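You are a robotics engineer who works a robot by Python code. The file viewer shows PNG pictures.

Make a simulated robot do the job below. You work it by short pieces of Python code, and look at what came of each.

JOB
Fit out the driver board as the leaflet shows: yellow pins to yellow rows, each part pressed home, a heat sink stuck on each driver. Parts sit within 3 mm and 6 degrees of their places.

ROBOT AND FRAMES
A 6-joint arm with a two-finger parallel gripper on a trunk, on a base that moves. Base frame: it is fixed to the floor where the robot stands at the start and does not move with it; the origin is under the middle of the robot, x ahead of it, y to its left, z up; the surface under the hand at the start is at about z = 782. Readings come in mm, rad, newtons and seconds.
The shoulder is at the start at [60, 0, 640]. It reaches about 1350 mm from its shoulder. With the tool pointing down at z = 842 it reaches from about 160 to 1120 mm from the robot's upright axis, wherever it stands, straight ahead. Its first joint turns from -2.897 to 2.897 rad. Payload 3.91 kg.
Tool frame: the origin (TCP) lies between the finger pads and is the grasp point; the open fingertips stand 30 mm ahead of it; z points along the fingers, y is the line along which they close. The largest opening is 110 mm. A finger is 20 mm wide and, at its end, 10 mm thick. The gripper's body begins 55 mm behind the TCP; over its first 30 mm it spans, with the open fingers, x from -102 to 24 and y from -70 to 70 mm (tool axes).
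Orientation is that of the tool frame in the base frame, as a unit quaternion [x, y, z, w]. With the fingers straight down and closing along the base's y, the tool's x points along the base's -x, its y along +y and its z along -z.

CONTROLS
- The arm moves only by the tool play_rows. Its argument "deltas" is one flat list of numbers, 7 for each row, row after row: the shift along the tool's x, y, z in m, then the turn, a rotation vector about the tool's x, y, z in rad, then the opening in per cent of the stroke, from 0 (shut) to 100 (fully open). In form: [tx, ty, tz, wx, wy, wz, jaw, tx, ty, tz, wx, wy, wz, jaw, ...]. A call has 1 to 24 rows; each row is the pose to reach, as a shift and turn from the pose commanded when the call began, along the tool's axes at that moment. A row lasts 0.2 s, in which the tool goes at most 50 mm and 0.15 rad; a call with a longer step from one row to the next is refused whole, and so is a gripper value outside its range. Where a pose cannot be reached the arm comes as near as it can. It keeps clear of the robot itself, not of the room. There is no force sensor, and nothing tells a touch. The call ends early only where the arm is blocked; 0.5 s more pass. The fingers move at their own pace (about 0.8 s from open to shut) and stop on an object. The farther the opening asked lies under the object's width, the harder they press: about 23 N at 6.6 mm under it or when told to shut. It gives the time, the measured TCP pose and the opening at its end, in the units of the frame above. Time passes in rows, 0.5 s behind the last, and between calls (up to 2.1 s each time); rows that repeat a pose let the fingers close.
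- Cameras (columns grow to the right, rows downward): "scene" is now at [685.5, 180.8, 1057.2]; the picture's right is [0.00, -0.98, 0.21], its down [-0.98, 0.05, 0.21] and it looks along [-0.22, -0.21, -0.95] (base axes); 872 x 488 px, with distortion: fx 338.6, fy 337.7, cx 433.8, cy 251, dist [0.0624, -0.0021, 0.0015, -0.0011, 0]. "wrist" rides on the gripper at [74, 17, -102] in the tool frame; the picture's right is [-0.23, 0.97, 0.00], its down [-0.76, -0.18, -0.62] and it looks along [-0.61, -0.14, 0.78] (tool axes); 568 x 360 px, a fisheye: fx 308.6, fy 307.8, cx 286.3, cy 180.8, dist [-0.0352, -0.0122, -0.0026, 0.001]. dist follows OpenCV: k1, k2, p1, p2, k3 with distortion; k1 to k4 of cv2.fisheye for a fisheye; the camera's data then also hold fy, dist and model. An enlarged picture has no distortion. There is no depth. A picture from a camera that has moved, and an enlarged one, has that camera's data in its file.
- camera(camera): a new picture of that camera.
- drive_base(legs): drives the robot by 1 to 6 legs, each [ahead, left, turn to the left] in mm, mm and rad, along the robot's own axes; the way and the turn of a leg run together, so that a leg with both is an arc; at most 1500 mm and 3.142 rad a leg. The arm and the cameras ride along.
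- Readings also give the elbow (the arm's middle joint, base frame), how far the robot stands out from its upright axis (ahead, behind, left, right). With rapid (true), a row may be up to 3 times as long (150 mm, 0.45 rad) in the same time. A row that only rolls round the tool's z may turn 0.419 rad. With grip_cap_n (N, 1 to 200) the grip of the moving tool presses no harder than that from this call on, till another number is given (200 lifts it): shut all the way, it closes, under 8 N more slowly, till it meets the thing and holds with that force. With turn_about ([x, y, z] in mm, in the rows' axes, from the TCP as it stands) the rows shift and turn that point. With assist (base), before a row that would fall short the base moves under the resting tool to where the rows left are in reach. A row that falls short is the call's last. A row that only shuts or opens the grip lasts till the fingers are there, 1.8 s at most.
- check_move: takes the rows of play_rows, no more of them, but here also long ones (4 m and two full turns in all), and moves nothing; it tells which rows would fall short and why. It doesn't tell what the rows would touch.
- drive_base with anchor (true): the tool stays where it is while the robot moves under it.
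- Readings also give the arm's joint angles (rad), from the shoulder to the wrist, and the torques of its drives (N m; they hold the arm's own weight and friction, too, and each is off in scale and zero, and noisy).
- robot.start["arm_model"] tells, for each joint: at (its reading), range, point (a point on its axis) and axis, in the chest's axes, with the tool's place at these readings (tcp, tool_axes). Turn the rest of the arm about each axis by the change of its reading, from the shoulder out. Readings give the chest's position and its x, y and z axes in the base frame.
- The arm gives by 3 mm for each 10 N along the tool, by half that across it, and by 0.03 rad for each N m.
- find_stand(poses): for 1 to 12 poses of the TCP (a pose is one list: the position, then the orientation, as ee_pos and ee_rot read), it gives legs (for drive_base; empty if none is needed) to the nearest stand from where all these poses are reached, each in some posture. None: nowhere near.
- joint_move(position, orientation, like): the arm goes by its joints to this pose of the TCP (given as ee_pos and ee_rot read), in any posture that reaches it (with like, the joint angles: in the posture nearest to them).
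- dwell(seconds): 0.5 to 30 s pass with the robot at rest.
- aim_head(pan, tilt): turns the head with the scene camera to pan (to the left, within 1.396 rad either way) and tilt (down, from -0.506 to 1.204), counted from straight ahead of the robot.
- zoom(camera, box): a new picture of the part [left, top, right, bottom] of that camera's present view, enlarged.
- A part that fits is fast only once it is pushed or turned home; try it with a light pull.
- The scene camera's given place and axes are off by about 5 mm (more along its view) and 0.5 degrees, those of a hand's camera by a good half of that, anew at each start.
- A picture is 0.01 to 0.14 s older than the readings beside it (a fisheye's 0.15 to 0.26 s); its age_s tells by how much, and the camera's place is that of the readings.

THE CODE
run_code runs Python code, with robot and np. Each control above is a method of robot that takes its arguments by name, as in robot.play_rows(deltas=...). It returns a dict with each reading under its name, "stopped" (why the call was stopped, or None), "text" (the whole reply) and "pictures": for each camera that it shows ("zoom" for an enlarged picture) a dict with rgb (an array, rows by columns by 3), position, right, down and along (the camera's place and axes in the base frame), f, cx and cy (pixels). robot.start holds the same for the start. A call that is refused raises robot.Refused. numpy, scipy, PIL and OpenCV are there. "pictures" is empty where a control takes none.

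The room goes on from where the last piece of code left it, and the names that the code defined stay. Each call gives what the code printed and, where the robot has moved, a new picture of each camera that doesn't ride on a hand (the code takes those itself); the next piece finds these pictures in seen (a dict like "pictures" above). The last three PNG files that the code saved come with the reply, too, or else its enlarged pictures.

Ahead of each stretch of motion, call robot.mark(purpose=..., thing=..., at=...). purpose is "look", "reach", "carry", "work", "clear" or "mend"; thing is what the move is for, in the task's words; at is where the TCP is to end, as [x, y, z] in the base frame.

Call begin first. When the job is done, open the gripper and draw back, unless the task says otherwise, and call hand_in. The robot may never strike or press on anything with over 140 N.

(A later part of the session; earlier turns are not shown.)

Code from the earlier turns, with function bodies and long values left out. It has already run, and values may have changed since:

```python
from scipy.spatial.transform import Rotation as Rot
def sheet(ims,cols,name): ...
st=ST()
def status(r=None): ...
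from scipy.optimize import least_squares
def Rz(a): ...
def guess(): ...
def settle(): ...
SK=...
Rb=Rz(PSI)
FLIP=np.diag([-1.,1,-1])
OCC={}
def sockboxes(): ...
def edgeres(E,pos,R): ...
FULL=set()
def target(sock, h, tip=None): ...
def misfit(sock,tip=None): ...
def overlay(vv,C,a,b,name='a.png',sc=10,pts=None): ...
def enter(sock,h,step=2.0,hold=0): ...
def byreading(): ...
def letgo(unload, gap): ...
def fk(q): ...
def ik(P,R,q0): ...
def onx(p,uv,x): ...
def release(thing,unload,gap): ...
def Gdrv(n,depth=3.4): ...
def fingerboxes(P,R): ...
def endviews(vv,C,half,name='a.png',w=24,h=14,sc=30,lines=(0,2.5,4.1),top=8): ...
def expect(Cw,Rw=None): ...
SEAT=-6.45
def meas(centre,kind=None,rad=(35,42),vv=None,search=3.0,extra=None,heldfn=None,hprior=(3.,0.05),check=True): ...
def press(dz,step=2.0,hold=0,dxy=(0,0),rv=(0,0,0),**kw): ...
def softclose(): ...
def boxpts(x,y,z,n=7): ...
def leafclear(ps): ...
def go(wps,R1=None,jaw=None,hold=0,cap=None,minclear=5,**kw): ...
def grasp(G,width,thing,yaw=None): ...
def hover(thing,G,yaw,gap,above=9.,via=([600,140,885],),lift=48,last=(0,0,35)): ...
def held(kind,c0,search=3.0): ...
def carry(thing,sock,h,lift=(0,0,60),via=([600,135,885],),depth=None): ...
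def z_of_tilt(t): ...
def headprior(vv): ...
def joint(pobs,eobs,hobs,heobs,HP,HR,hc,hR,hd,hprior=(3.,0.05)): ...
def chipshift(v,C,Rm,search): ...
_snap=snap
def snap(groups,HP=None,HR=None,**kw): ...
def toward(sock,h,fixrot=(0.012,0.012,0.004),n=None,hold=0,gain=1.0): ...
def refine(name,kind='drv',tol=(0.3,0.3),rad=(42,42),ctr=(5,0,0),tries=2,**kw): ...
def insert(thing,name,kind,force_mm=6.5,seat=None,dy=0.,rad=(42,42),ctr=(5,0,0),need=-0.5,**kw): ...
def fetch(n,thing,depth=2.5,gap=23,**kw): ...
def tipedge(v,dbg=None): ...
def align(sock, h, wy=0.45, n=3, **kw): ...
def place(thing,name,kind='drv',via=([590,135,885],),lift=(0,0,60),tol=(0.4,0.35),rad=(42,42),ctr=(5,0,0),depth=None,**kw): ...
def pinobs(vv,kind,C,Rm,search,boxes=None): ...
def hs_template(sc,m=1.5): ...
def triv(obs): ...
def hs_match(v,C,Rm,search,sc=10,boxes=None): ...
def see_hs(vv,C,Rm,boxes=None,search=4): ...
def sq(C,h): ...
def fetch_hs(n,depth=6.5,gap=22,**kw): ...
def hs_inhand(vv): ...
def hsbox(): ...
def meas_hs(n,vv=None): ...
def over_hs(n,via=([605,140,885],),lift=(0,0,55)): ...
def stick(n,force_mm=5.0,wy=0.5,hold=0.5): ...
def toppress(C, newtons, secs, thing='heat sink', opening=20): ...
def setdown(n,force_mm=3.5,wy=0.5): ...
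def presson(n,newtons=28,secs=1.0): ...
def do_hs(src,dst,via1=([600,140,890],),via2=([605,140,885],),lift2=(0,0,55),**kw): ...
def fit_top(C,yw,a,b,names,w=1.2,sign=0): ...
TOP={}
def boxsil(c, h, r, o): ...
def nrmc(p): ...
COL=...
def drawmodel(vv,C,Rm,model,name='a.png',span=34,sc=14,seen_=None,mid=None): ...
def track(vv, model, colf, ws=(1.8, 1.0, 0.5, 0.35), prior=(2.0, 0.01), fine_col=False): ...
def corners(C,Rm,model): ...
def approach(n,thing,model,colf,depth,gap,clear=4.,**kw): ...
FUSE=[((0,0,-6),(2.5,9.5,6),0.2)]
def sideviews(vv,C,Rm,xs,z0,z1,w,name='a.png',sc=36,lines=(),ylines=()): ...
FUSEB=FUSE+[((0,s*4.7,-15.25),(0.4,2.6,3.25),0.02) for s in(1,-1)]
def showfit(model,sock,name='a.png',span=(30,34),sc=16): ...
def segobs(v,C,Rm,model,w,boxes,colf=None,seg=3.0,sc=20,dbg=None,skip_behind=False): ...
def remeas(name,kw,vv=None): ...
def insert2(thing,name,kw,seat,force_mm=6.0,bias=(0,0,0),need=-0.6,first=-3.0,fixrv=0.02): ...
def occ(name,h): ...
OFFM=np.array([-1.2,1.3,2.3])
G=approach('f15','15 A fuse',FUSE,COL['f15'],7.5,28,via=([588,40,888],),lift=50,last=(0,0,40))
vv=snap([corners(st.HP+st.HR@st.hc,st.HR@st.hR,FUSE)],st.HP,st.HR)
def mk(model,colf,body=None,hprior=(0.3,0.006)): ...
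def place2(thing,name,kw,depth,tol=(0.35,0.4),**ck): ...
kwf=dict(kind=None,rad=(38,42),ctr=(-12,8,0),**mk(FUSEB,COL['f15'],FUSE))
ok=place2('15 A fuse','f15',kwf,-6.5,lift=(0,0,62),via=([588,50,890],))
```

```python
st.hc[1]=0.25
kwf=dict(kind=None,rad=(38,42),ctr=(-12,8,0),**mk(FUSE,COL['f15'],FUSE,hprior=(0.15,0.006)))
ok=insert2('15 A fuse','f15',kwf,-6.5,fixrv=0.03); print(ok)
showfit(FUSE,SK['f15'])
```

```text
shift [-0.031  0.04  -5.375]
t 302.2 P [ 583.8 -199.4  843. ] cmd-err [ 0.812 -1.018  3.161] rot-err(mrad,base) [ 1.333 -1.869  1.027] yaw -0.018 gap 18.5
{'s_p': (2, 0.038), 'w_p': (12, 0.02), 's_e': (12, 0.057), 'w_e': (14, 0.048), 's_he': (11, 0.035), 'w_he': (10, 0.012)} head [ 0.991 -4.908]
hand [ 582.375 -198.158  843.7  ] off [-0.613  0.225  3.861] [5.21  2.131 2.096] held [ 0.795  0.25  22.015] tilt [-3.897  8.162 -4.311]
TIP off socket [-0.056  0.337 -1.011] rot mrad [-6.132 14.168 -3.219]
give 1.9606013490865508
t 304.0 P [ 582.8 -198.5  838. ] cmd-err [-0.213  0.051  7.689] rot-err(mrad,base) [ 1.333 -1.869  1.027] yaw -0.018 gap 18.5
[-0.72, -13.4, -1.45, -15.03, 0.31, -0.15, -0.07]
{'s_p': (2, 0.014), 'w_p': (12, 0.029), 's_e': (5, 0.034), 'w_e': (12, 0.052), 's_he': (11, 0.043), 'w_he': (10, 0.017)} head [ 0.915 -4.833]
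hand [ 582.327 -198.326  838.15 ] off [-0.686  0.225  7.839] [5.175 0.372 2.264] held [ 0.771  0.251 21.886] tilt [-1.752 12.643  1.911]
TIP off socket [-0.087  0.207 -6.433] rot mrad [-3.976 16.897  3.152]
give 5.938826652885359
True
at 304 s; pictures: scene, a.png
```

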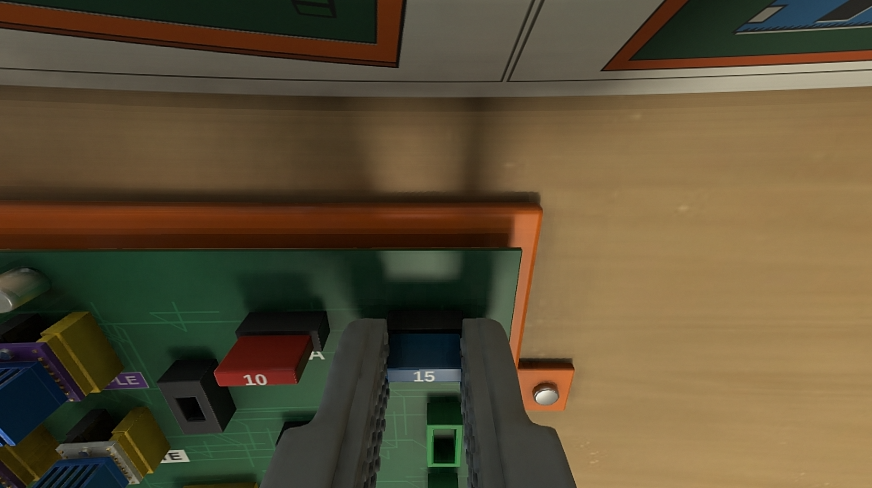

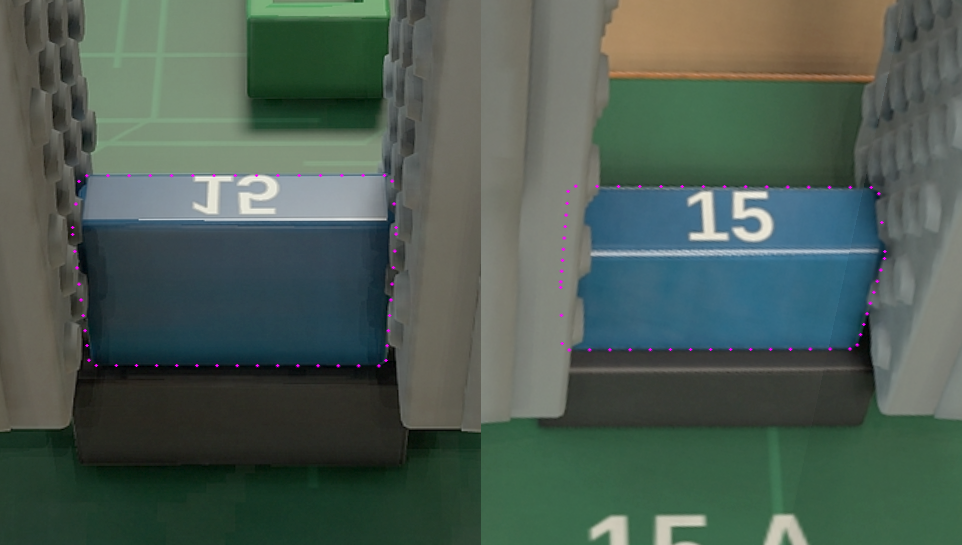

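```python
occ('f15',(2.5,9.5,6))
release('15 A fuse',5.6,27)
RELAY=[((0,0,-12.5),(7.65,11.5,12.5),0.6)]
OFFM=np.array([-1.6,0.9,2.2]); TOP['relay'][2]=813.8
G=approach('relay','relay',RELAY,COL['relay'],17,33,via=([588,50,892],),lift=52,last=(0,0,38))
drawmodel(st.vv,st.HP+st.HR@st.hc,st.HR@st.hR,RELAY,span=(34,40),sc=18)
```

```text
leaflet clearance 12.0
t 309.3 P [619.9 207.4 845.3] cmd-err [ 0.799 -0.971 -0.3  ] rot-err(mrad,base) [ 1.982 -0.964  0.004] yaw -0.018 gap 33.1
t 309.8 P [619.9 207.4 845.3] cmd-err [ 0.799 -0.971 -0.3  ] rot-err(mrad,base) [ 1.982 -0.964  0.004] yaw -0.018 gap 33.1
part [ 0.096  0.099 32.842] tilt [ 5.91  29.939 -5.046] {'s_he': (33, 0.072), 'w_he': (40, 0.021)}
off [-1.506  0.8    1.042]
at 310 s; pictures: scene, a.png
```

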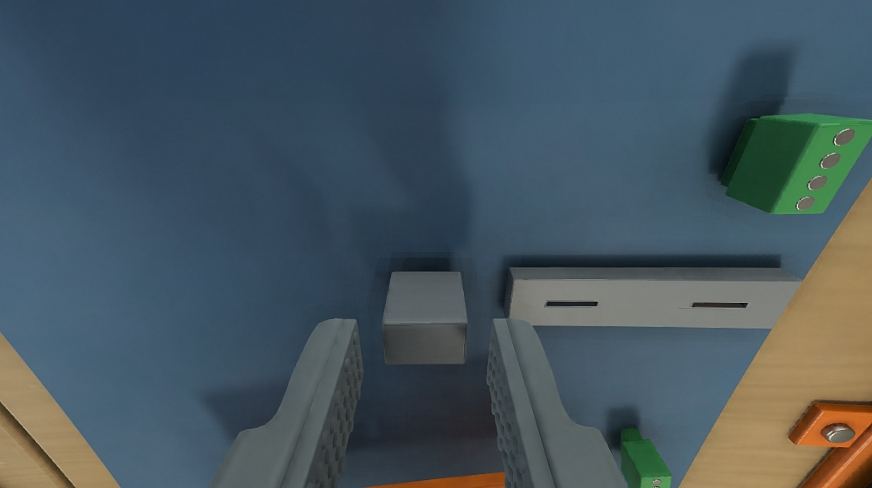

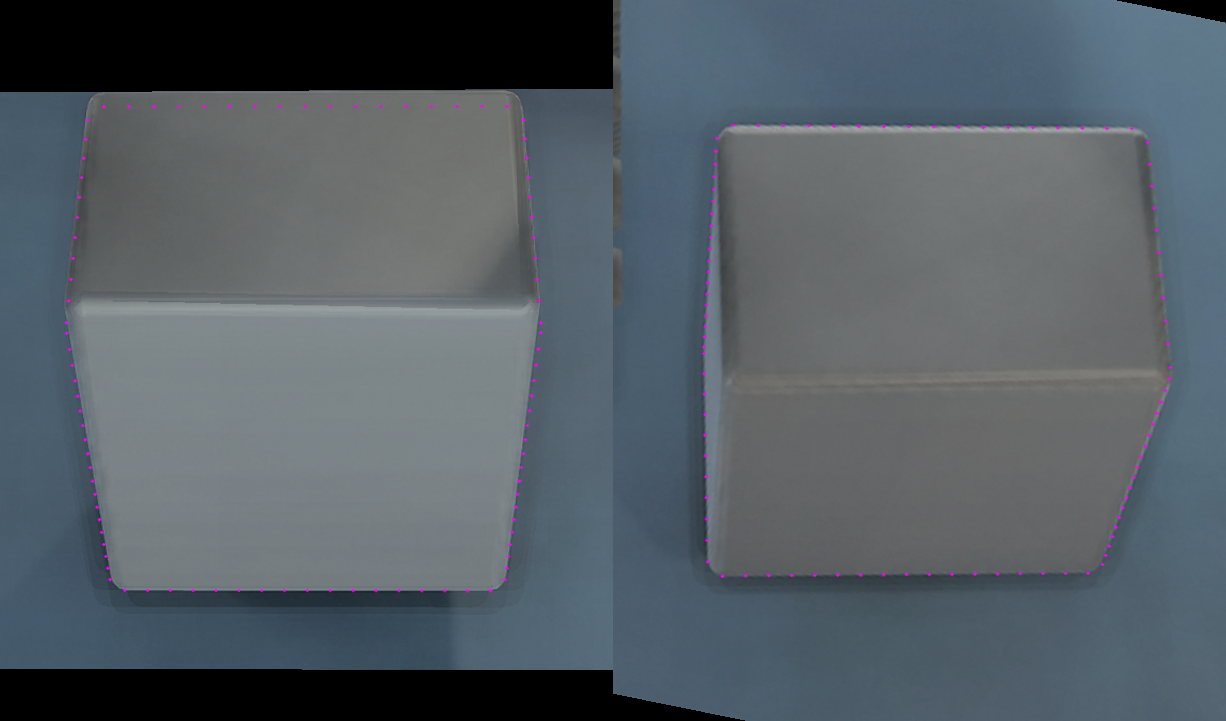

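```python
def fitdims(vv,model,colf,Rw,ws=(1.5,0.8,0.5,0.4),free=(1,1,1,1),boxes=None):
    # one upright box: fit its size, rounding and place (the top's middle is the origin)
    c,h,r=model[0]; h=np.array(h,float); C=st.HP+st.HR@st.hc; Rm=Rw.copy()
    for w in ws:
        m=[((0,0,-h[2]),h,r)]; ob=[]
        for v in vv.values():
            for M,n,q,Z in segobs(v,C,Rm,m,w,fingerboxes(st.HP,st.HR) if boxes is None else boxes,colf if w>0.7 else None):
                k=int(np.argmax(abs(np.cross(n,Z)))); sg=np.sign(M-[0,0,-h[2]]); sg[k]=0; ob.append((v.pos,v.R@q,k,sg,n))
        h0,r0,C0,R0_=h.copy(),r,C.copy(),Rm.copy()
        def un(x): return C0+x[:3],Rot.from_rotvec(x[3:6]/100).as_matrix()@R0_,h0+x[6:9],r0+x[9]
        def res(x,pr=True):
            C_,R_,h_,r_=un(x); o=[]
            for p,d,k,sg,n in ob:
                A=C_+R_@(sg*(h_-r_)-[0,0,h_[2]]); nn=np.cross(R_[:,k],d); nn/=np.linalg.norm(nn); nn*=np.sign(nn@(R_@n)); o.append((p-A)@nn-r_)
            if not pr: return np.array(o)
            rv=Rot.from_matrix(R_@Rw.T).as_rotvec()
            return np.r_[np.array(o)/0.05,np.repeat(rv/[0.003,0.003,0.02]/3,9),x[6:9]/(np.array(free[:3])*2+1e-3),(r_-model[0][2])/(0.3*free[3]+1e-3)]
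        s=least_squares(res,np.zeros(10),loss='soft_l1'); C,Rm,h,r=un(s.x)
    print('size',2*h,'r',round(r,2),'n',len(ob),'med',np.median(abs(res(s.x,False))).round(3),'rot',Rot.from_matrix(Rm@Rw.T).as_rotvec()*1000)
    expect(C,Rm); return [((0,0,-h[2]),tuple(h),float(r))]
C=TOP['relay'][:3]; vv=snap([corners(C,Rb,RELAY)],st.HP,st.HR,margin=5); st.vv=vv
expect(C,Rb); RELAY2=fitdims(vv,RELAY,COL['relay'],Rb); print(st.HP+st.HR@st.hc-C)
drawmodel(st.vv,st.HP+st.HR@st.hc,st.HR@st.hR,RELAY2,span=(34,40),sc=18)
```

```text
size [16.033 23.006 25.642] r 1.26 n 76 med 0.016 rot [ 3.296 -4.075 -4.571]
[-0.667  0.057  0.841]
at 310 s; pictures: a.png
```

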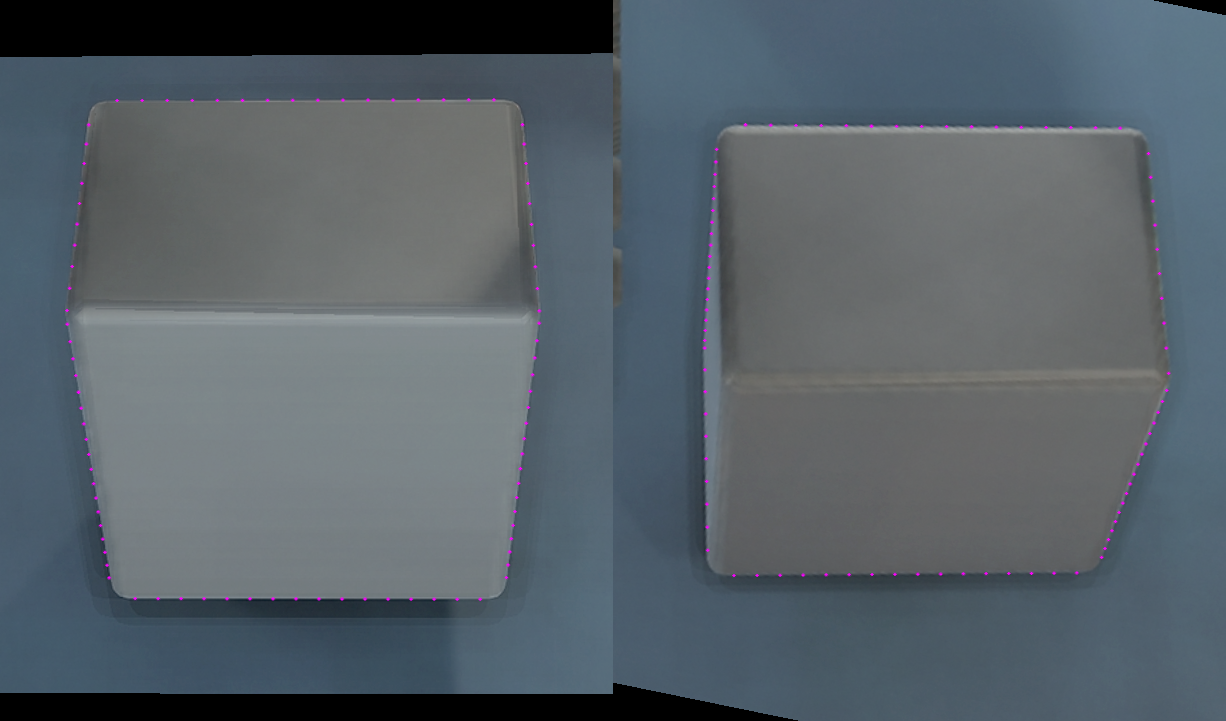

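```python
RELAY=RELAY2; C=TOP['relay'][:3].copy(); C[2]=814.3
d=C-(st.HP+st.HR@st.hc); st.off=st.off+d; st.HP,st.HR=guess(); print(st.off)
G=C+[0,0,30-17]
r=grasp(G,23,'relay')
st.HP,st.HR=guess(); st.hc=np.array([0,0.15,12.8]); st.hR=FLIP.copy()
vv=snap([corners(st.HP+st.HR@st.hc,st.HR@st.hR,RELAY)],st.HP,st.HR,margin=5); track(vv,RELAY,COL['relay'],prior=(1.,0.015))
drawmodel(vv,st.HP+st.HR@st.hc,st.HR@st.hR,RELAY,span=(34,40),sc=14,name='b.png')
```

```text
[-0.839  0.743  0.701]
soft 312.0 23.2
t 312.7 P [619.5 208.4 828.7] cmd-err [ 1.16  -0.128  2.101] rot-err(mrad,base) [ 0.001  1.054 -0.003] yaw -0.018 gap 22.0
part [ 0.5    0.156 14.569] tilt [-6.324 -9.767 -3.902] {'s_he': (16, 0.031), 'w_he': (14, 0.021)}
at 313 s; pictures: scene, b.png
```

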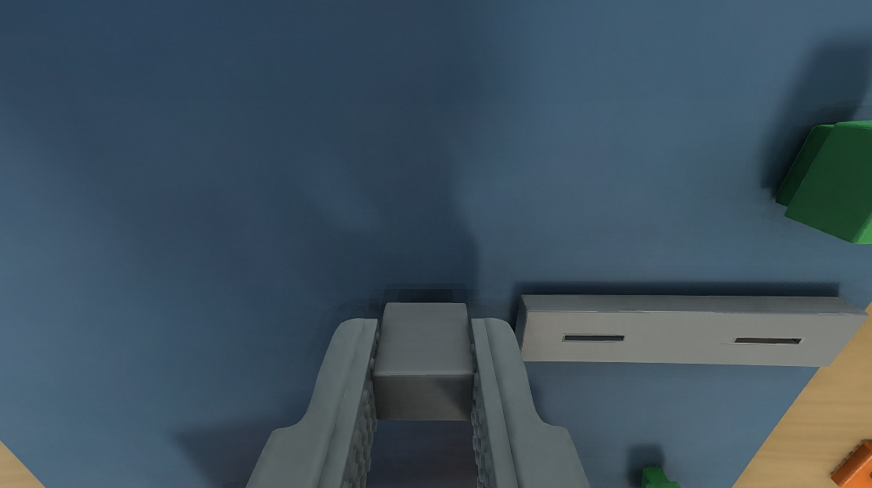

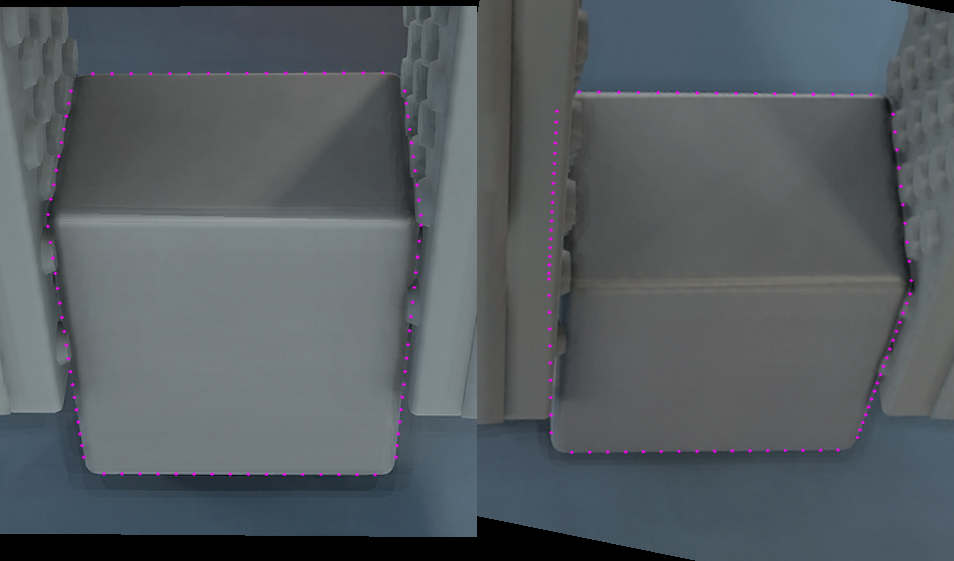

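```python
st.hR=FLIP@Rot.from_rotvec([-0.001,-0.0095,-0.002]).as_matrix(); st.hc[1]=0.15
st.tip=np.array([0,0,-32.6]); OFFB=np.array([-0.9,-0.4,1.5])
kwr=dict(kind=None,rad=(42,46),ctr=(-8,0,0),**mk(RELAY,COL['relay'],hprior=(0.2,0.006)))
carry('relay',SK['relay'],3.5,lift=(0,0,66),via=([580,60,898],),depth=-7.0); e,rv=remeas('relay',kwr)
RELB=RELAY+[((0,s*6.0,-29.1),(3.0,0.45,3.5),0.02) for s in(1,-1)]
drawmodel(st.vv,st.HP+st.HR@st.hc,st.HR@st.hR,RELB,span=(34,48),sc=16,mid=SK['relay']+[0,0,14])
overlay(st.vv,SK['relay'],40,36,sc=12,name='b.png')
```

```text
leaflet clearance 37.0
t 315.9 P [ 528.5 -158.1  854.7] cmd-err [-0.924  1.023  1.333] rot-err(mrad,base) [ 1.912  3.53  -1.993] yaw -0.018 gap 22.0
t 316.4 P [ 528.7 -158.5  854.6] cmd-err [-0.724  0.623  1.233] rot-err(mrad,base) [ 1.912  3.53  -1.993] yaw -0.018 gap 22.0
{'s_p': (9, 0.048), 'w_p': (23, 0.038), 's_e': (18, 0.021), 'w_e': (15, 0.043), 's_he': (9, 0.007), 'w_he': (14, 0.003)} head [ 0.641 -5.135]
hand [ 527.896 -158.947  855.208] off [-1.528  0.175  1.841] [ 3.314  7.867 -0.602] held [ 0.096  0.137 14.818] tilt [-0.149  0.805  1.405]
TIP off socket [-0.802  0.496  3.593] rot mrad [-0.906 15.144  2.807]
at 316 s; pictures: scene, a.png, b.png
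```

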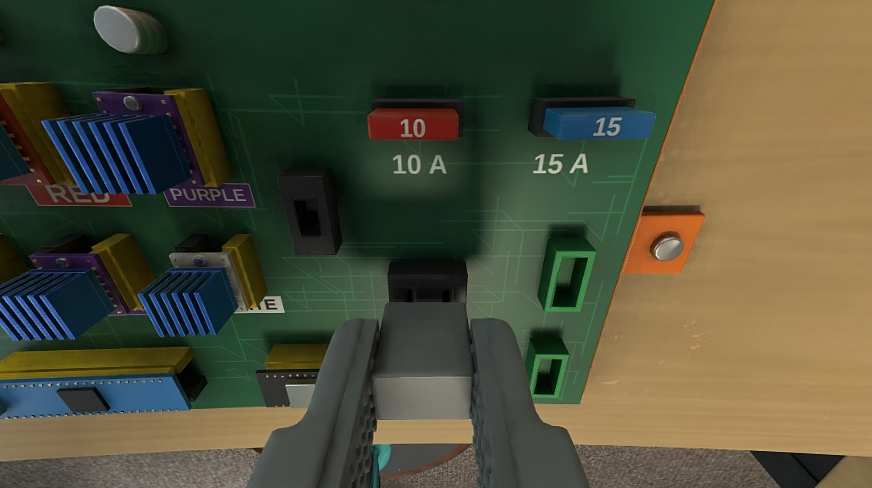

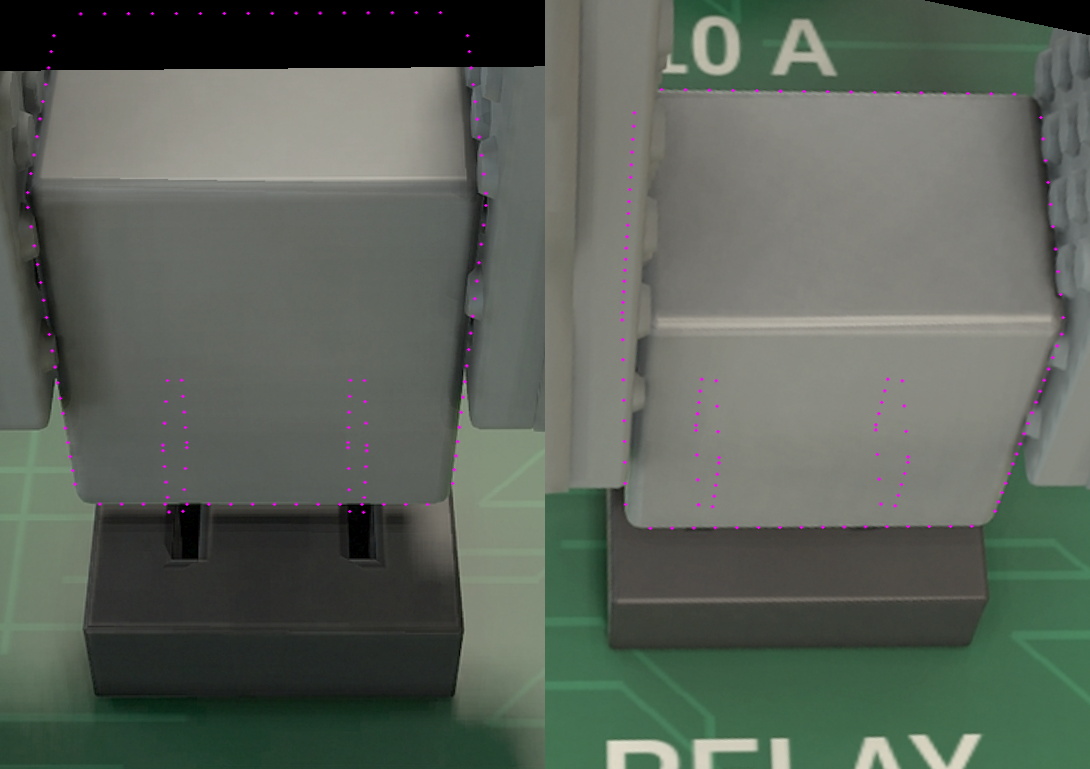

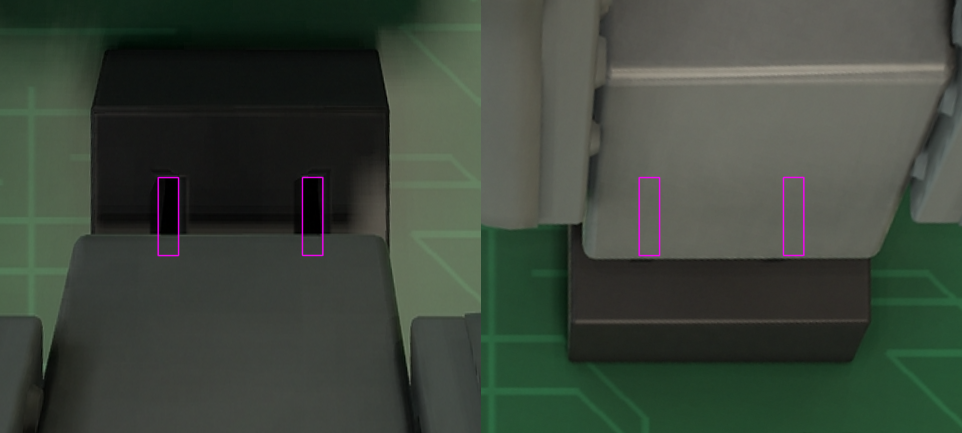

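```python
def remeas(name,kw,vv=None):
    c=SK[name]+kw['ctr']; rad=kw['rad']
    if vv is None:
        P,R=guess(); groups=[[c+[sx*rad[0],sy*rad[1],0] for sx in(-1,1) for sy in(-1,1)]]
        vv=snap(groups,P,R,margin=0)
        for g in st.cover(): _snap([g@R.T+P],P,R,vv=vv,margin=4)
    meas(c,vv=vv,**{k:v for k,v in kw.items() if k!='ctr'}); return misfit(SK[name])
st.cover=lambda:[corners(st.hc,st.hR,RELAY)]
kwr=dict(kind=None,rad=(42,46),ctr=(-8,0,0),**mk(RELAY,COL['relay'],hprior=(0.3,0.012)))
e,rv=remeas('relay',kwr)
for k in range(2):
    align(SK['relay'],1.3 if k==0 else 1.0,fixrot=(0.025,0.025,0.02),wy=0.5 if k==0 else 0.8); e,rv=remeas('relay',kwr)
    if abs(e[0])<0.35 and abs(e[1])<0.3: break
drawmodel(st.vv,st.HP+st.HR@st.hc,st.HR@st.hR,RELB,span=(34,48),sc=14,mid=SK['relay']+[0,0,14])
```

```text
{'s_p': (9, 0.043), 'w_p': (23, 0.035), 's_e': (18, 0.02), 'w_e': (15, 0.038), 's_he': (13, 0.103), 'w_he': (14, 0.017)} head [ 0.652 -5.143]
hand [ 527.889 -158.937  855.198] off [-1.535  0.186  1.831] [ 3.196  7.651 -0.425] held [ 0.012 -0.692 15.052] tilt [35.072 -0.864 21.625]
TIP off socket [-0.677  0.82   3.367] rot mrad [34.343 13.291 22.955]
shift [ 0.479  0.992 -2.08 ] turn [-34.577   0.    -22.955]
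t 318.5 P [ 530.8 -156.8  852.7] cmd-err [0.897 1.33  1.414] rot-err(mrad,base) [ 2.374 -2.167  5.127] yaw -0.0339 gap 22.0
{'s_p': (7, 0.039), 'w_p': (23, 0.032), 's_e': (15, 0.034), 'w_e': (15, 0.037), 's_he': (15, 0.024), 'w_he': (14, 0.01)} head [ 0.697 -5.445]
hand [ 529.363 -156.938  852.893] off [-0.54   1.192  1.607] [5.487 2.272 4.432] held [ 0.193  0.161 14.717] tilt [-2.588 -3.342 -0.121]
TIP off socket [0.946 0.954 1.398] rot mrad [-35.655   4.892 -16.652]
shift [-0.841 -2.341 -0.376] turn [35.561  0.     0.   ]
t 319.7 P [ 529.9 -160.8  852.1] cmd-err [ 0.838 -0.329  1.19 ] rot-err(mrad,base) [ 2.758 -4.959  4.967] yaw -0.034 gap 22.0
{'s_p': (7, 0.047), 'w_p': (24, 0.031), 's_e': (17, 0.02), 'w_e': (15, 0.038), 's_he': (16, 0.017), 'w_he': (14, 0.006)} head [ 0.765 -5.301]
hand [ 527.792 -159.965  852.732] off [-1.27   0.506  1.822] [5.904 1.579 4.565] held [ 0.228  0.174 14.787] tilt [-2.825 -5.065  0.56 ]
TIP off socket [-0.555 -0.393  1.145] rot mrad [  0.078   3.582 -15.816]
at 320 s; pictures: scene, a.png
```

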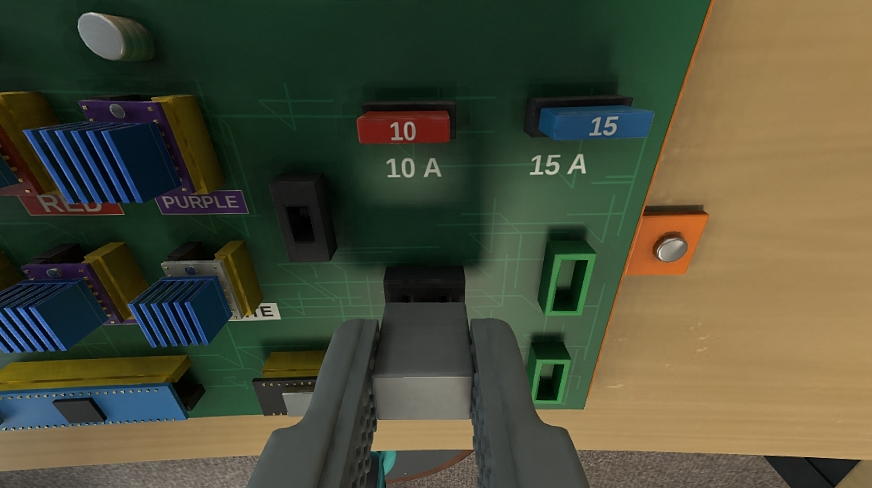

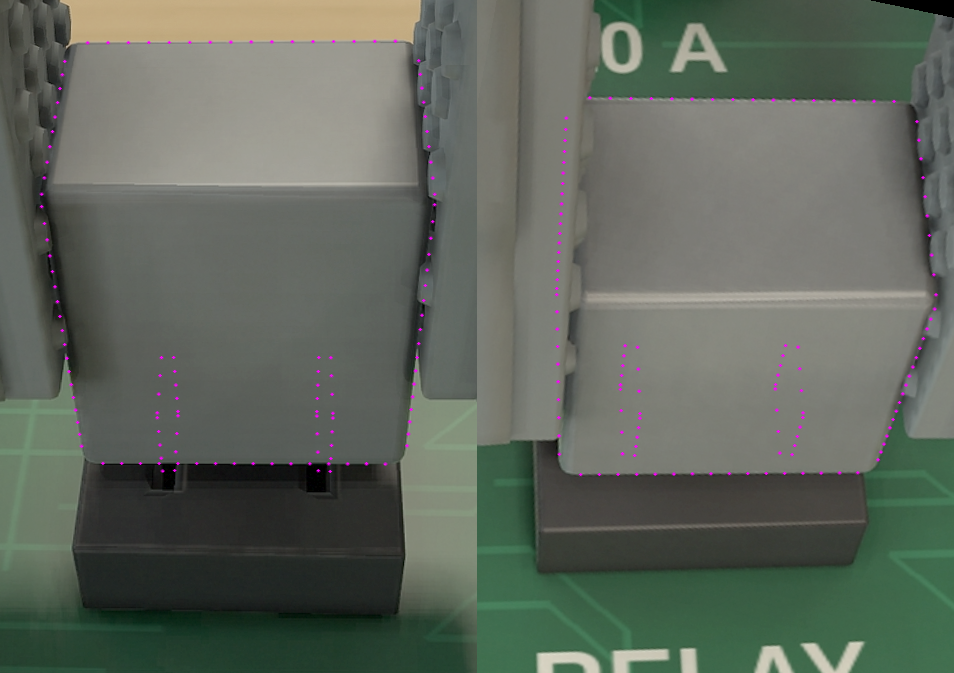

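```python
_joint=joint; st.href=None
def joint(pobs,eobs,hobs,heobs,HP,HR,hc,hR,hd,hprior=(3.,0.05)):
    if st.href is not None and heobs: hc,hR=st.href
    return _joint(pobs,eobs,hobs,heobs,HP,HR,hc,hR,hd,hprior)
TIGHT=(np.array([0.3,0.05,0.4]),np.array([0.002,0.008,0.002]))
st.href=(np.array([0.21,0.16,14.75]),FLIP@Rot.from_rotvec([-0.0015,-0.004,0]).as_matrix())
kwr=dict(kind=None,rad=(42,46),ctr=(-8,0,0),**mk(RELAY,COL['relay'],hprior=TIGHT))
align(SK['relay'],1.0,fixrot=(0.025,0.025,0.01),wy=0.85); e,rv=remeas('relay',kwr)
```

```text
shift [ 0.547  0.496 -0.145] turn [ 0.     0.    15.816]
t 320.8 P [ 530.5 -160.9  850.9] cmd-err [ 0.891 -0.925  0.135] rot-err(mrad,base) [ 2.871 -0.926 -2.857] yaw -0.026 gap 22.0
{'s_p': (6, 0.063), 'w_p': (24, 0.041), 's_e': (15, 0.023), 'w_e': (15, 0.043), 's_he': (16, 0.024), 'w_he': (14, 0.006)} head [ 0.714 -5.174]
hand [ 528.492 -159.552  851.936] off [-1.117  0.423  1.171] [ 5.48   2.907 -2.445] held [ 0.226  0.157 14.79 ] tilt [-1.865 -5.201  0.239]
TIP off socket [0.083 0.022 0.346] rot mrad [ 0.591  4.691 -7.333]
at 321 s; pictures: scene, 1412_zoom.png, 1413_zoom.png, 1414_zoom.png
```

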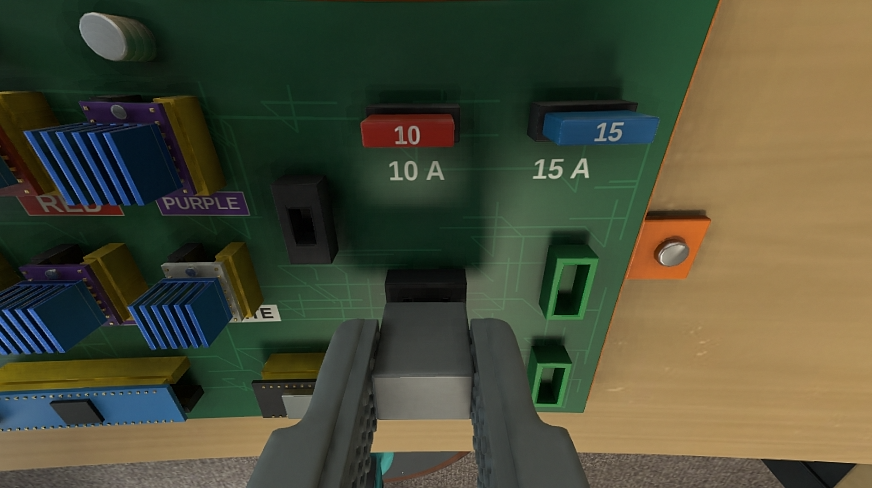

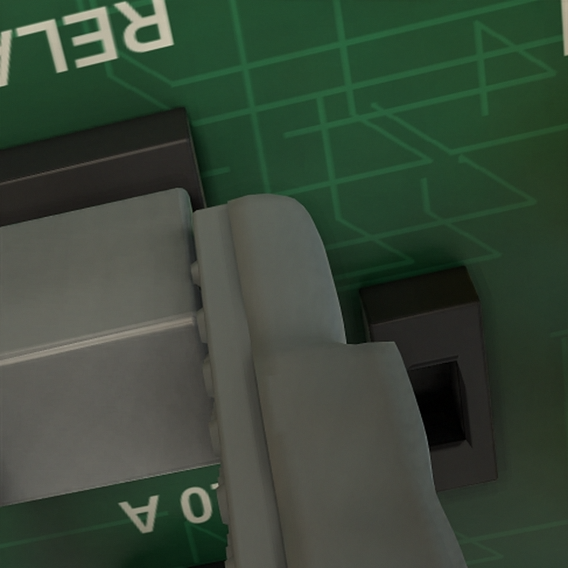

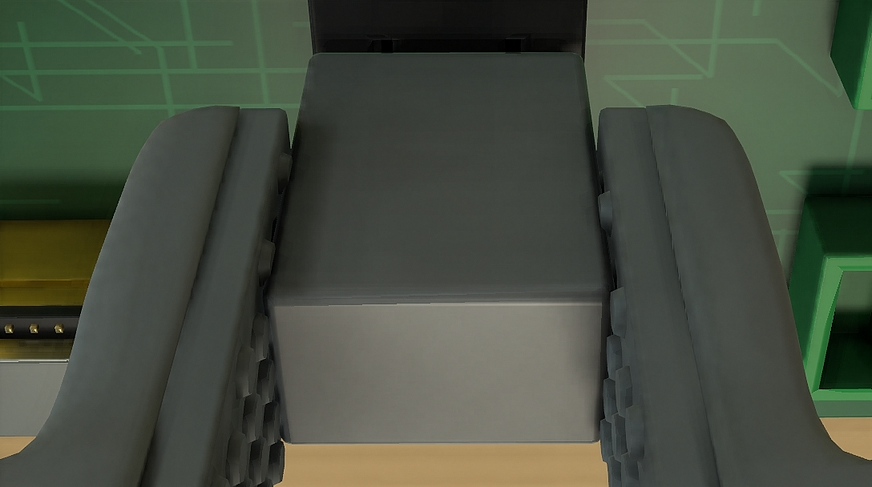

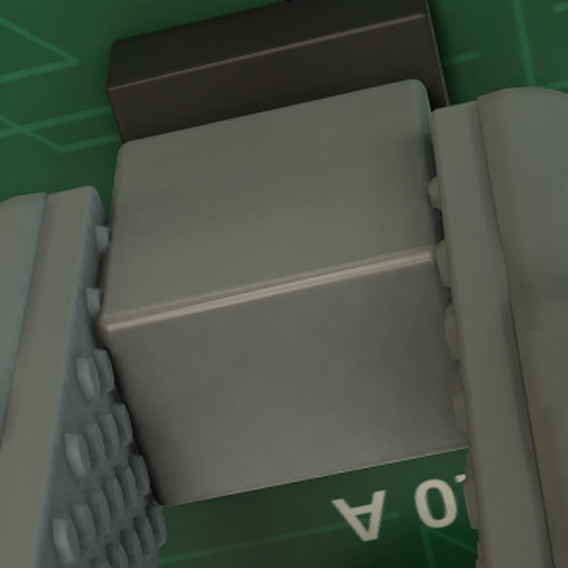

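```python
ok=insert2('relay','relay',kwr,-7.1,force_mm=6.2,need=-0.5); print(ok)
drawmodel(st.vv,st.HP+st.HR@st.hc,st.HR@st.hR,RELAY,span=(34,48),sc=14,mid=SK['relay']+[0,0,10])
```

```text
shift [-0.083 -0.021 -4.076]
t 322.2 P [ 530.  -159.6  849.5] cmd-err [0.474 0.396 2.811] rot-err(mrad,base) [ 2.848 -2.926 -2.854] yaw -0.026 gap 22.0
{'s_p': (6, 0.063), 'w_p': (23, 0.036), 's_e': (14, 0.019), 'w_e': (15, 0.045), 's_he': (16, 0.021), 'w_he': (14, 0.006)} head [ 0.775 -5.208]
hand [ 528.468 -159.52   850.265] off [-1.057  0.476  3.575] [ 4.847  1.51  -2.431] held [ 0.22   0.149 14.797] tilt [-1.979 -5.037  0.256]
TIP off socket [ 0.126  0.013 -1.332] rot mrad [-0.127  3.445 -7.305]
give 1.6752876011943045
t 324.2 P [ 529.6 -161.1  844.9] cmd-err [ 0.138 -1.099  8.503] rot-err(mrad,base) [ 4.824 -4.949 -2.858] yaw -0.026 gap 22.0
[-0.31, -7.69, -1.32, -14.95, -0.01, -0.04, -0.01]
{'s_p': (6, 0.08), 'w_p': (23, 0.029), 's_e': (15, 0.032), 'w_e': (13, 0.032), 's_he': (16, 0.036), 'w_he': (14, 0.009)} head [ 0.835 -5.   ]
hand [ 528.651 -159.596  844.867] off [-0.811  0.405  8.47 ] [ 6.246  0.667 -2.239] held [ 0.31   0.152 14.699] tilt [-2.079 -8.83   0.189]
TIP off socket [ 0.384  0.007 -6.632] rot mrad [ 1.175 -1.162 -7.187]
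give 6.569936956144806
False
at 324 s; pictures: scene, a.png
```

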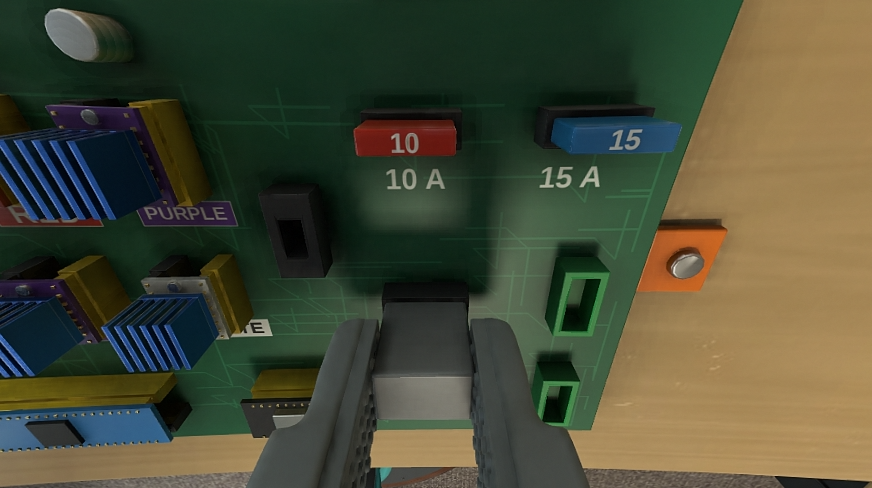

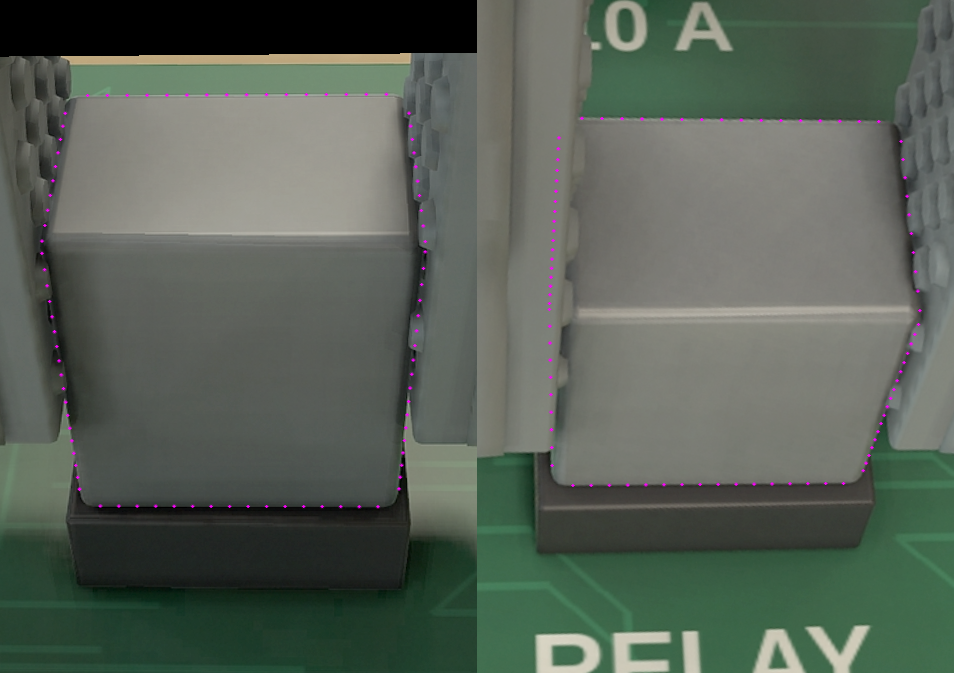

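```python
z1=st.HP[2]
press(1.6,step=1.6); settle(); byreading(); print(st.r['joint torques'])
e,rv=remeas('relay',kwr); st.give=st.off[2]-1.9; print('hand sank',z1-st.HP[2],'give',st.give)
sheet([v.patch(SK['relay'],34,30,14,Rb)[0] for v in st.vv.values()],2,'a.png')
```

```text
t 325.1 P [ 529.6 -161.1  844.9] cmd-err [ 0.138 -1.099 10.103] rot-err(mrad,base) [ 4.824 -4.949 -2.858] yaw -0.026 gap 22.0
[-0.35, -5.0, -1.35, -11.5, -0.01, -0.21, -0.06]
{'s_p': (6, 0.077), 'w_p': (23, 0.033), 's_e': (15, 0.03), 'w_e': (13, 0.032), 's_he': (16, 0.034), 'w_he': (14, 0.009)} head [ 0.857 -5.058]
hand [ 528.637 -159.603  844.857] off [-0.825  0.398 10.06 ] [ 6.396  0.378 -2.339] held [ 0.306  0.151 14.698] tilt [-2.021 -8.747  0.27 ]
TIP off socket [ 0.385  0.007 -6.641] rot mrad [ 1.389 -1.365 -7.206]
hand sank 0.010435476786142317 give 8.159501479358687
at 325 s; pictures: scene, a.png
```

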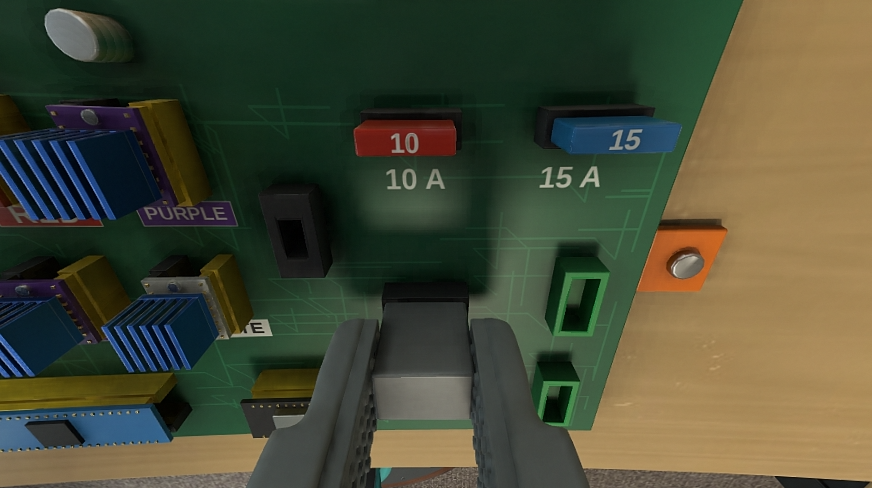

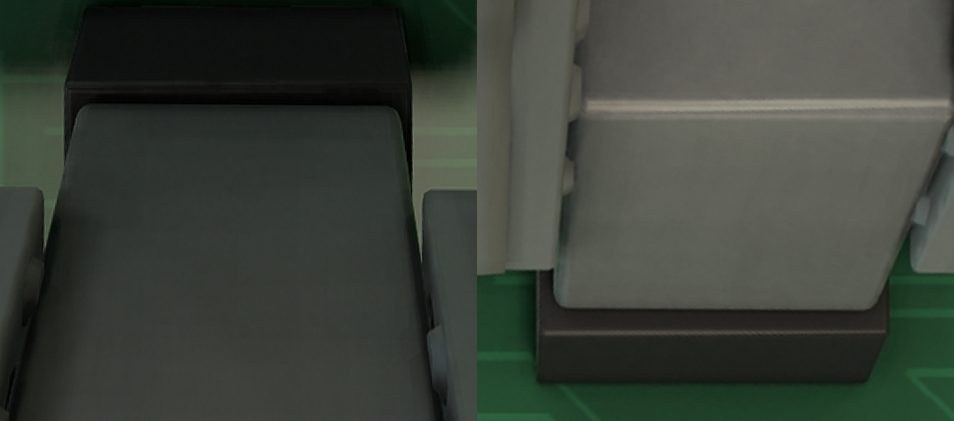

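```python
occ('relay',(8,11.5,13)); st.href=None
release('relay',7.9,31)
TERM=[((0,0,-7.5),(10.5,6.0,7.5),0.6)]
OFFM=np.array([-1.5,0.9,1.8])
C=TOP['term_a'][:3].copy(); yw=TOP['term_a'][3]; G=C+[0,0,30-10]
hover('green terminal',G,yw,22,above=14,via=([565,40,895],[615,125,880]),lift=55,last=(0,3,28))
st.HP,st.HR=guess(); expect(C,Rz(yw)); vv=snap([corners(C,Rz(yw),TERM+[((0,0,-18),(9,3.5,3.5),0)])],st.HP,st.HR,margin=5); st.vv=vv
TERM2=fitdims(vv,TERM,COL['term'],Rz(yw),ws=(2.0,1.2,0.6,0.4)); print(st.HP+st.HR@st.hc-C)
drawmodel(st.vv,st.HP+st.HR@st.hc,st.HR@st.hR,TERM2,span=(26,40),sc=18,mid=C-[0,0,10])
```

```text
leaflet clearance 27.1
t 329.1 P [661.5 119.4 838.1] cmd-err [0.548 2.428 2.676] rot-err(mrad,base) [ 3.98  -2.99   0.011] yaw -0.01 gap 21.7
t 329.6 P [661.5 119.4 837.9] cmd-err [0.548 2.428 2.476] rot-err(mrad,base) [ 3.98  -2.99   0.011] yaw -0.01 gap 21.7
size [20.148 11.71  17.358] r -0.51 n 66 med 0.047 rot [-4.278 -2.379  4.173]
[-0.79  -1.693 -1.371]
at 330 s; pictures: scene, a.png
```

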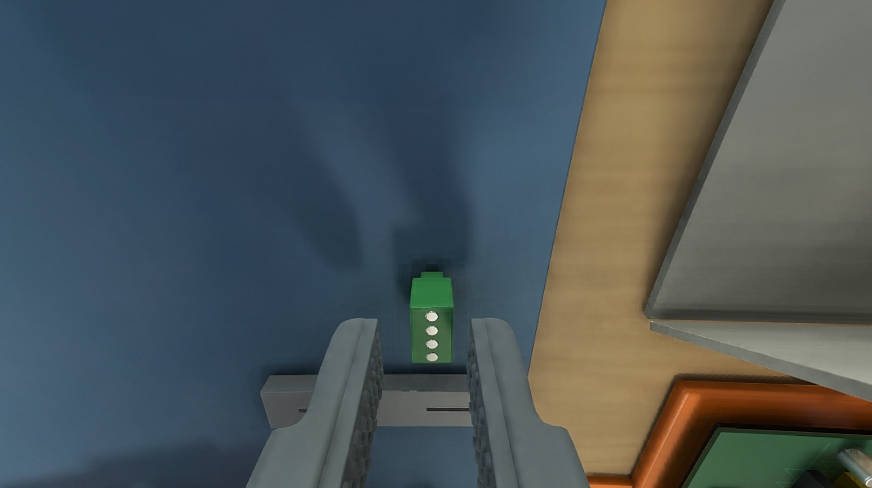

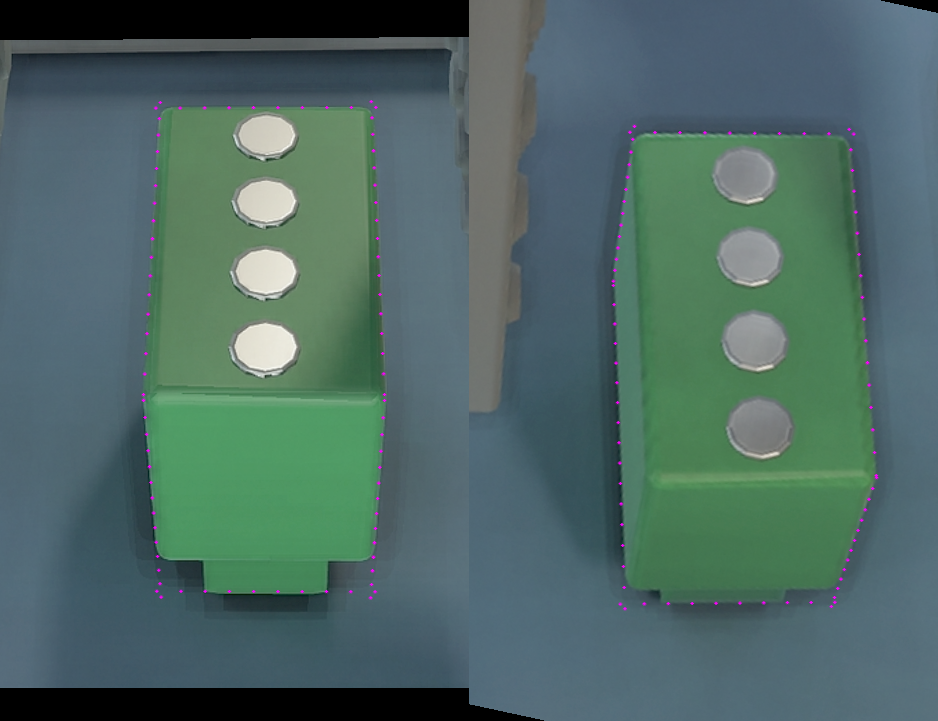

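```python
TERM=[((0,0,-7.5),(10.5,6.0,7.5),0.7),((0,0,-18.25),(9.0,3.75,3.25),0.3)]
expect(C+[-0.8,-1.7,-1.0],Rz(yw)); track(vv,TERM,COL['term'],ws=(1.0,0.8,0.5,0.35),prior=(2.,0.005)); print(st.HP+st.HR@st.hc-C)
drawmodel(st.vv,st.HP+st.HR@st.hc,st.HR@st.hR,TERM,span=(22,34),sc=28,mid=st.HP+st.HR@st.hc-[0,0,10])
for cam,v in vv.items():
    Cw,Rw=st.HP+st.HR@st.hc,st.HR@st.hR
    E=segobs(v,Cw,Rw,TERM,0.5,fingerboxes(st.HP,st.HR)); res=edgeres([np.array([o[k] for o in E]) for k in range(4)],Rw.T@(v.pos-Cw),Rw.T@v.R)
    d={}
    for o,r_ in zip(E,res):
        k=int(np.argmax(abs(np.cross(o[1],o[3])))); key=tuple(np.delete(o[0],k).round(0))+('xyz'[k],); d.setdefault(key,[]).append(r_)
    print(cam,{tuple(float(x) if not isinstance(x,str) else x for x in k):(len(x),round(float(np.median(x)),2)) for k,x in d.items()})
```

```text
part [ 1.16  -1.698 35.052] tilt [  1.792 -34.109   4.898] {'s_he': (35, 0.064), 'w_he': (31, 0.026)}
[-1.177 -1.686 -1.052]
scene {(-6.0, -1.0, 'x'): (5, -0.1), (6.0, -1.0, 'x'): (6, -0.06), (-10.0, -0.0, 'y'): (3, 0.04), (10.0, -15.0, 'y'): (3, -0.06), (10.0, -6.0, 'z'): (4, 0.0), (10.0, 6.0, 'z'): (4, -0.02), (9.0, -21.0, 'y'): (5, 0.18), (9.0, -4.0, 'z'): (2, -0.21), (9.0, 4.0, 'z'): (2, -0.32)}
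wrist {(-6.0, -1.0, 'x'): (6, 0.01), (6.0, -14.0, 'x'): (6, 0.03), (-10.0, -15.0, 'y'): (3, 0.17), (10.0, -0.0, 'y'): (3, 0.02), (-10.0, -6.0, 'z'): (4, 0.02), (10.0, 6.0, 'z'): (4, -0.01), (-9.0, -21.0, 'y'): (5, -0.03)}
at 330 s; pictures: a.png
```

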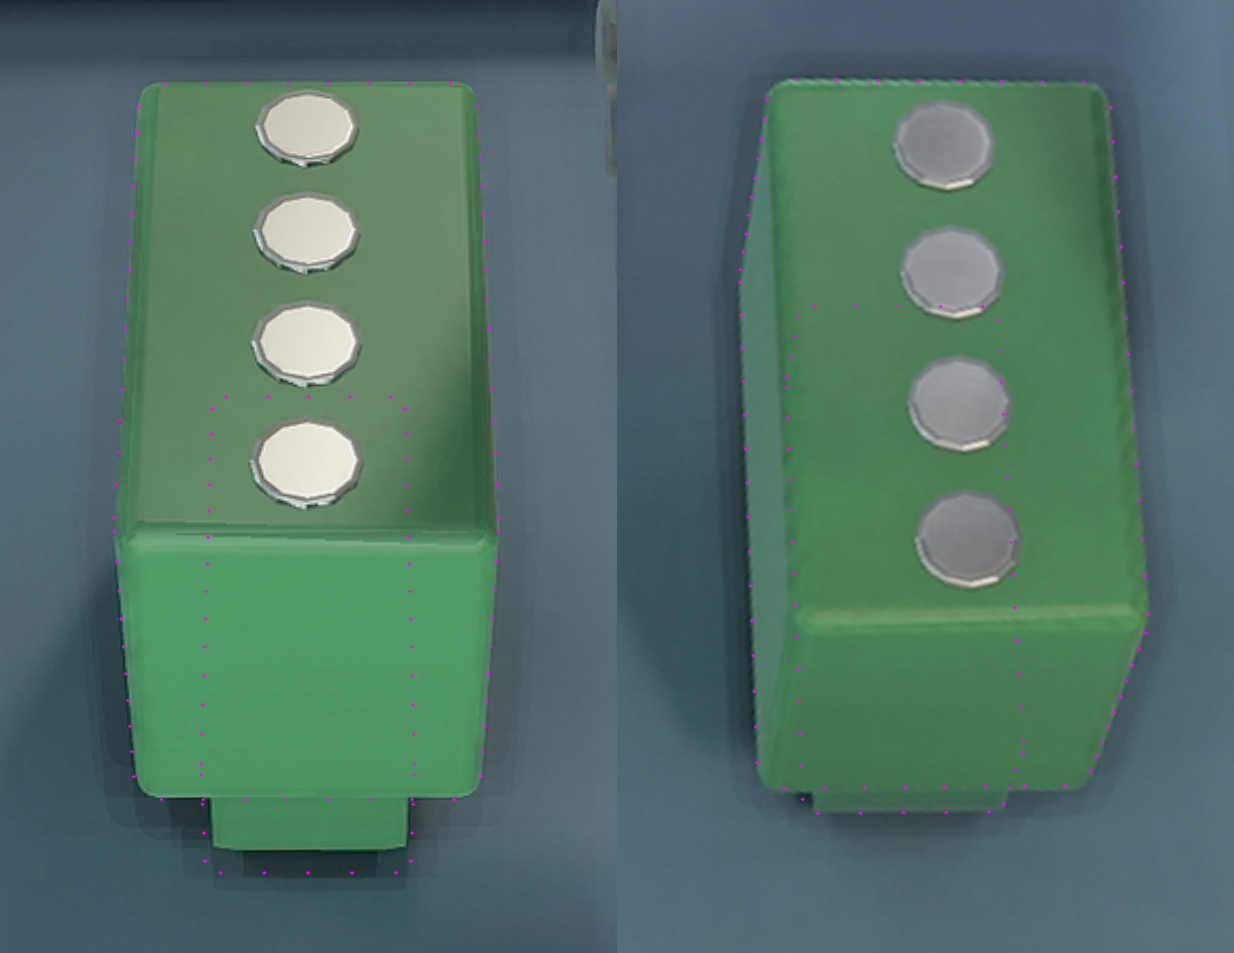

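```python
import inspect
print(status())
```

```text
t 329.6 P [661.5 119.4 837.9] cmd-err [0.548 2.428 2.476] rot-err(mrad,base) [ 3.98  -2.99   0.011] yaw -0.01 gap 21.7
None
at 330 s; pictures: none, as the robot has not moved
```

```python
print(TERM,TIGHT,st.tip,SEAT)
print(st.HP+st.HR@st.hc,C,st.off)
drawmodel(st.vv,st.HP+st.HR@st.hc,st.HR@st.hR,TERM,span=34)
```

```text
[((0, 0, -7.5), (10.5, 6.0, 7.5), 0.7), ((0, 0, -18.25), (9.0, 3.75, 3.25), 0.3)] (array([0.3 , 0.05, 0.4 ]), array([0.002, 0.008, 0.002])) [  0.    0.  -32.6] -6.45
[658.275 116.185 802.172] [659.452 117.872 803.224] [-1.5  0.9  1.8]
at 330 s; pictures: a.png
```

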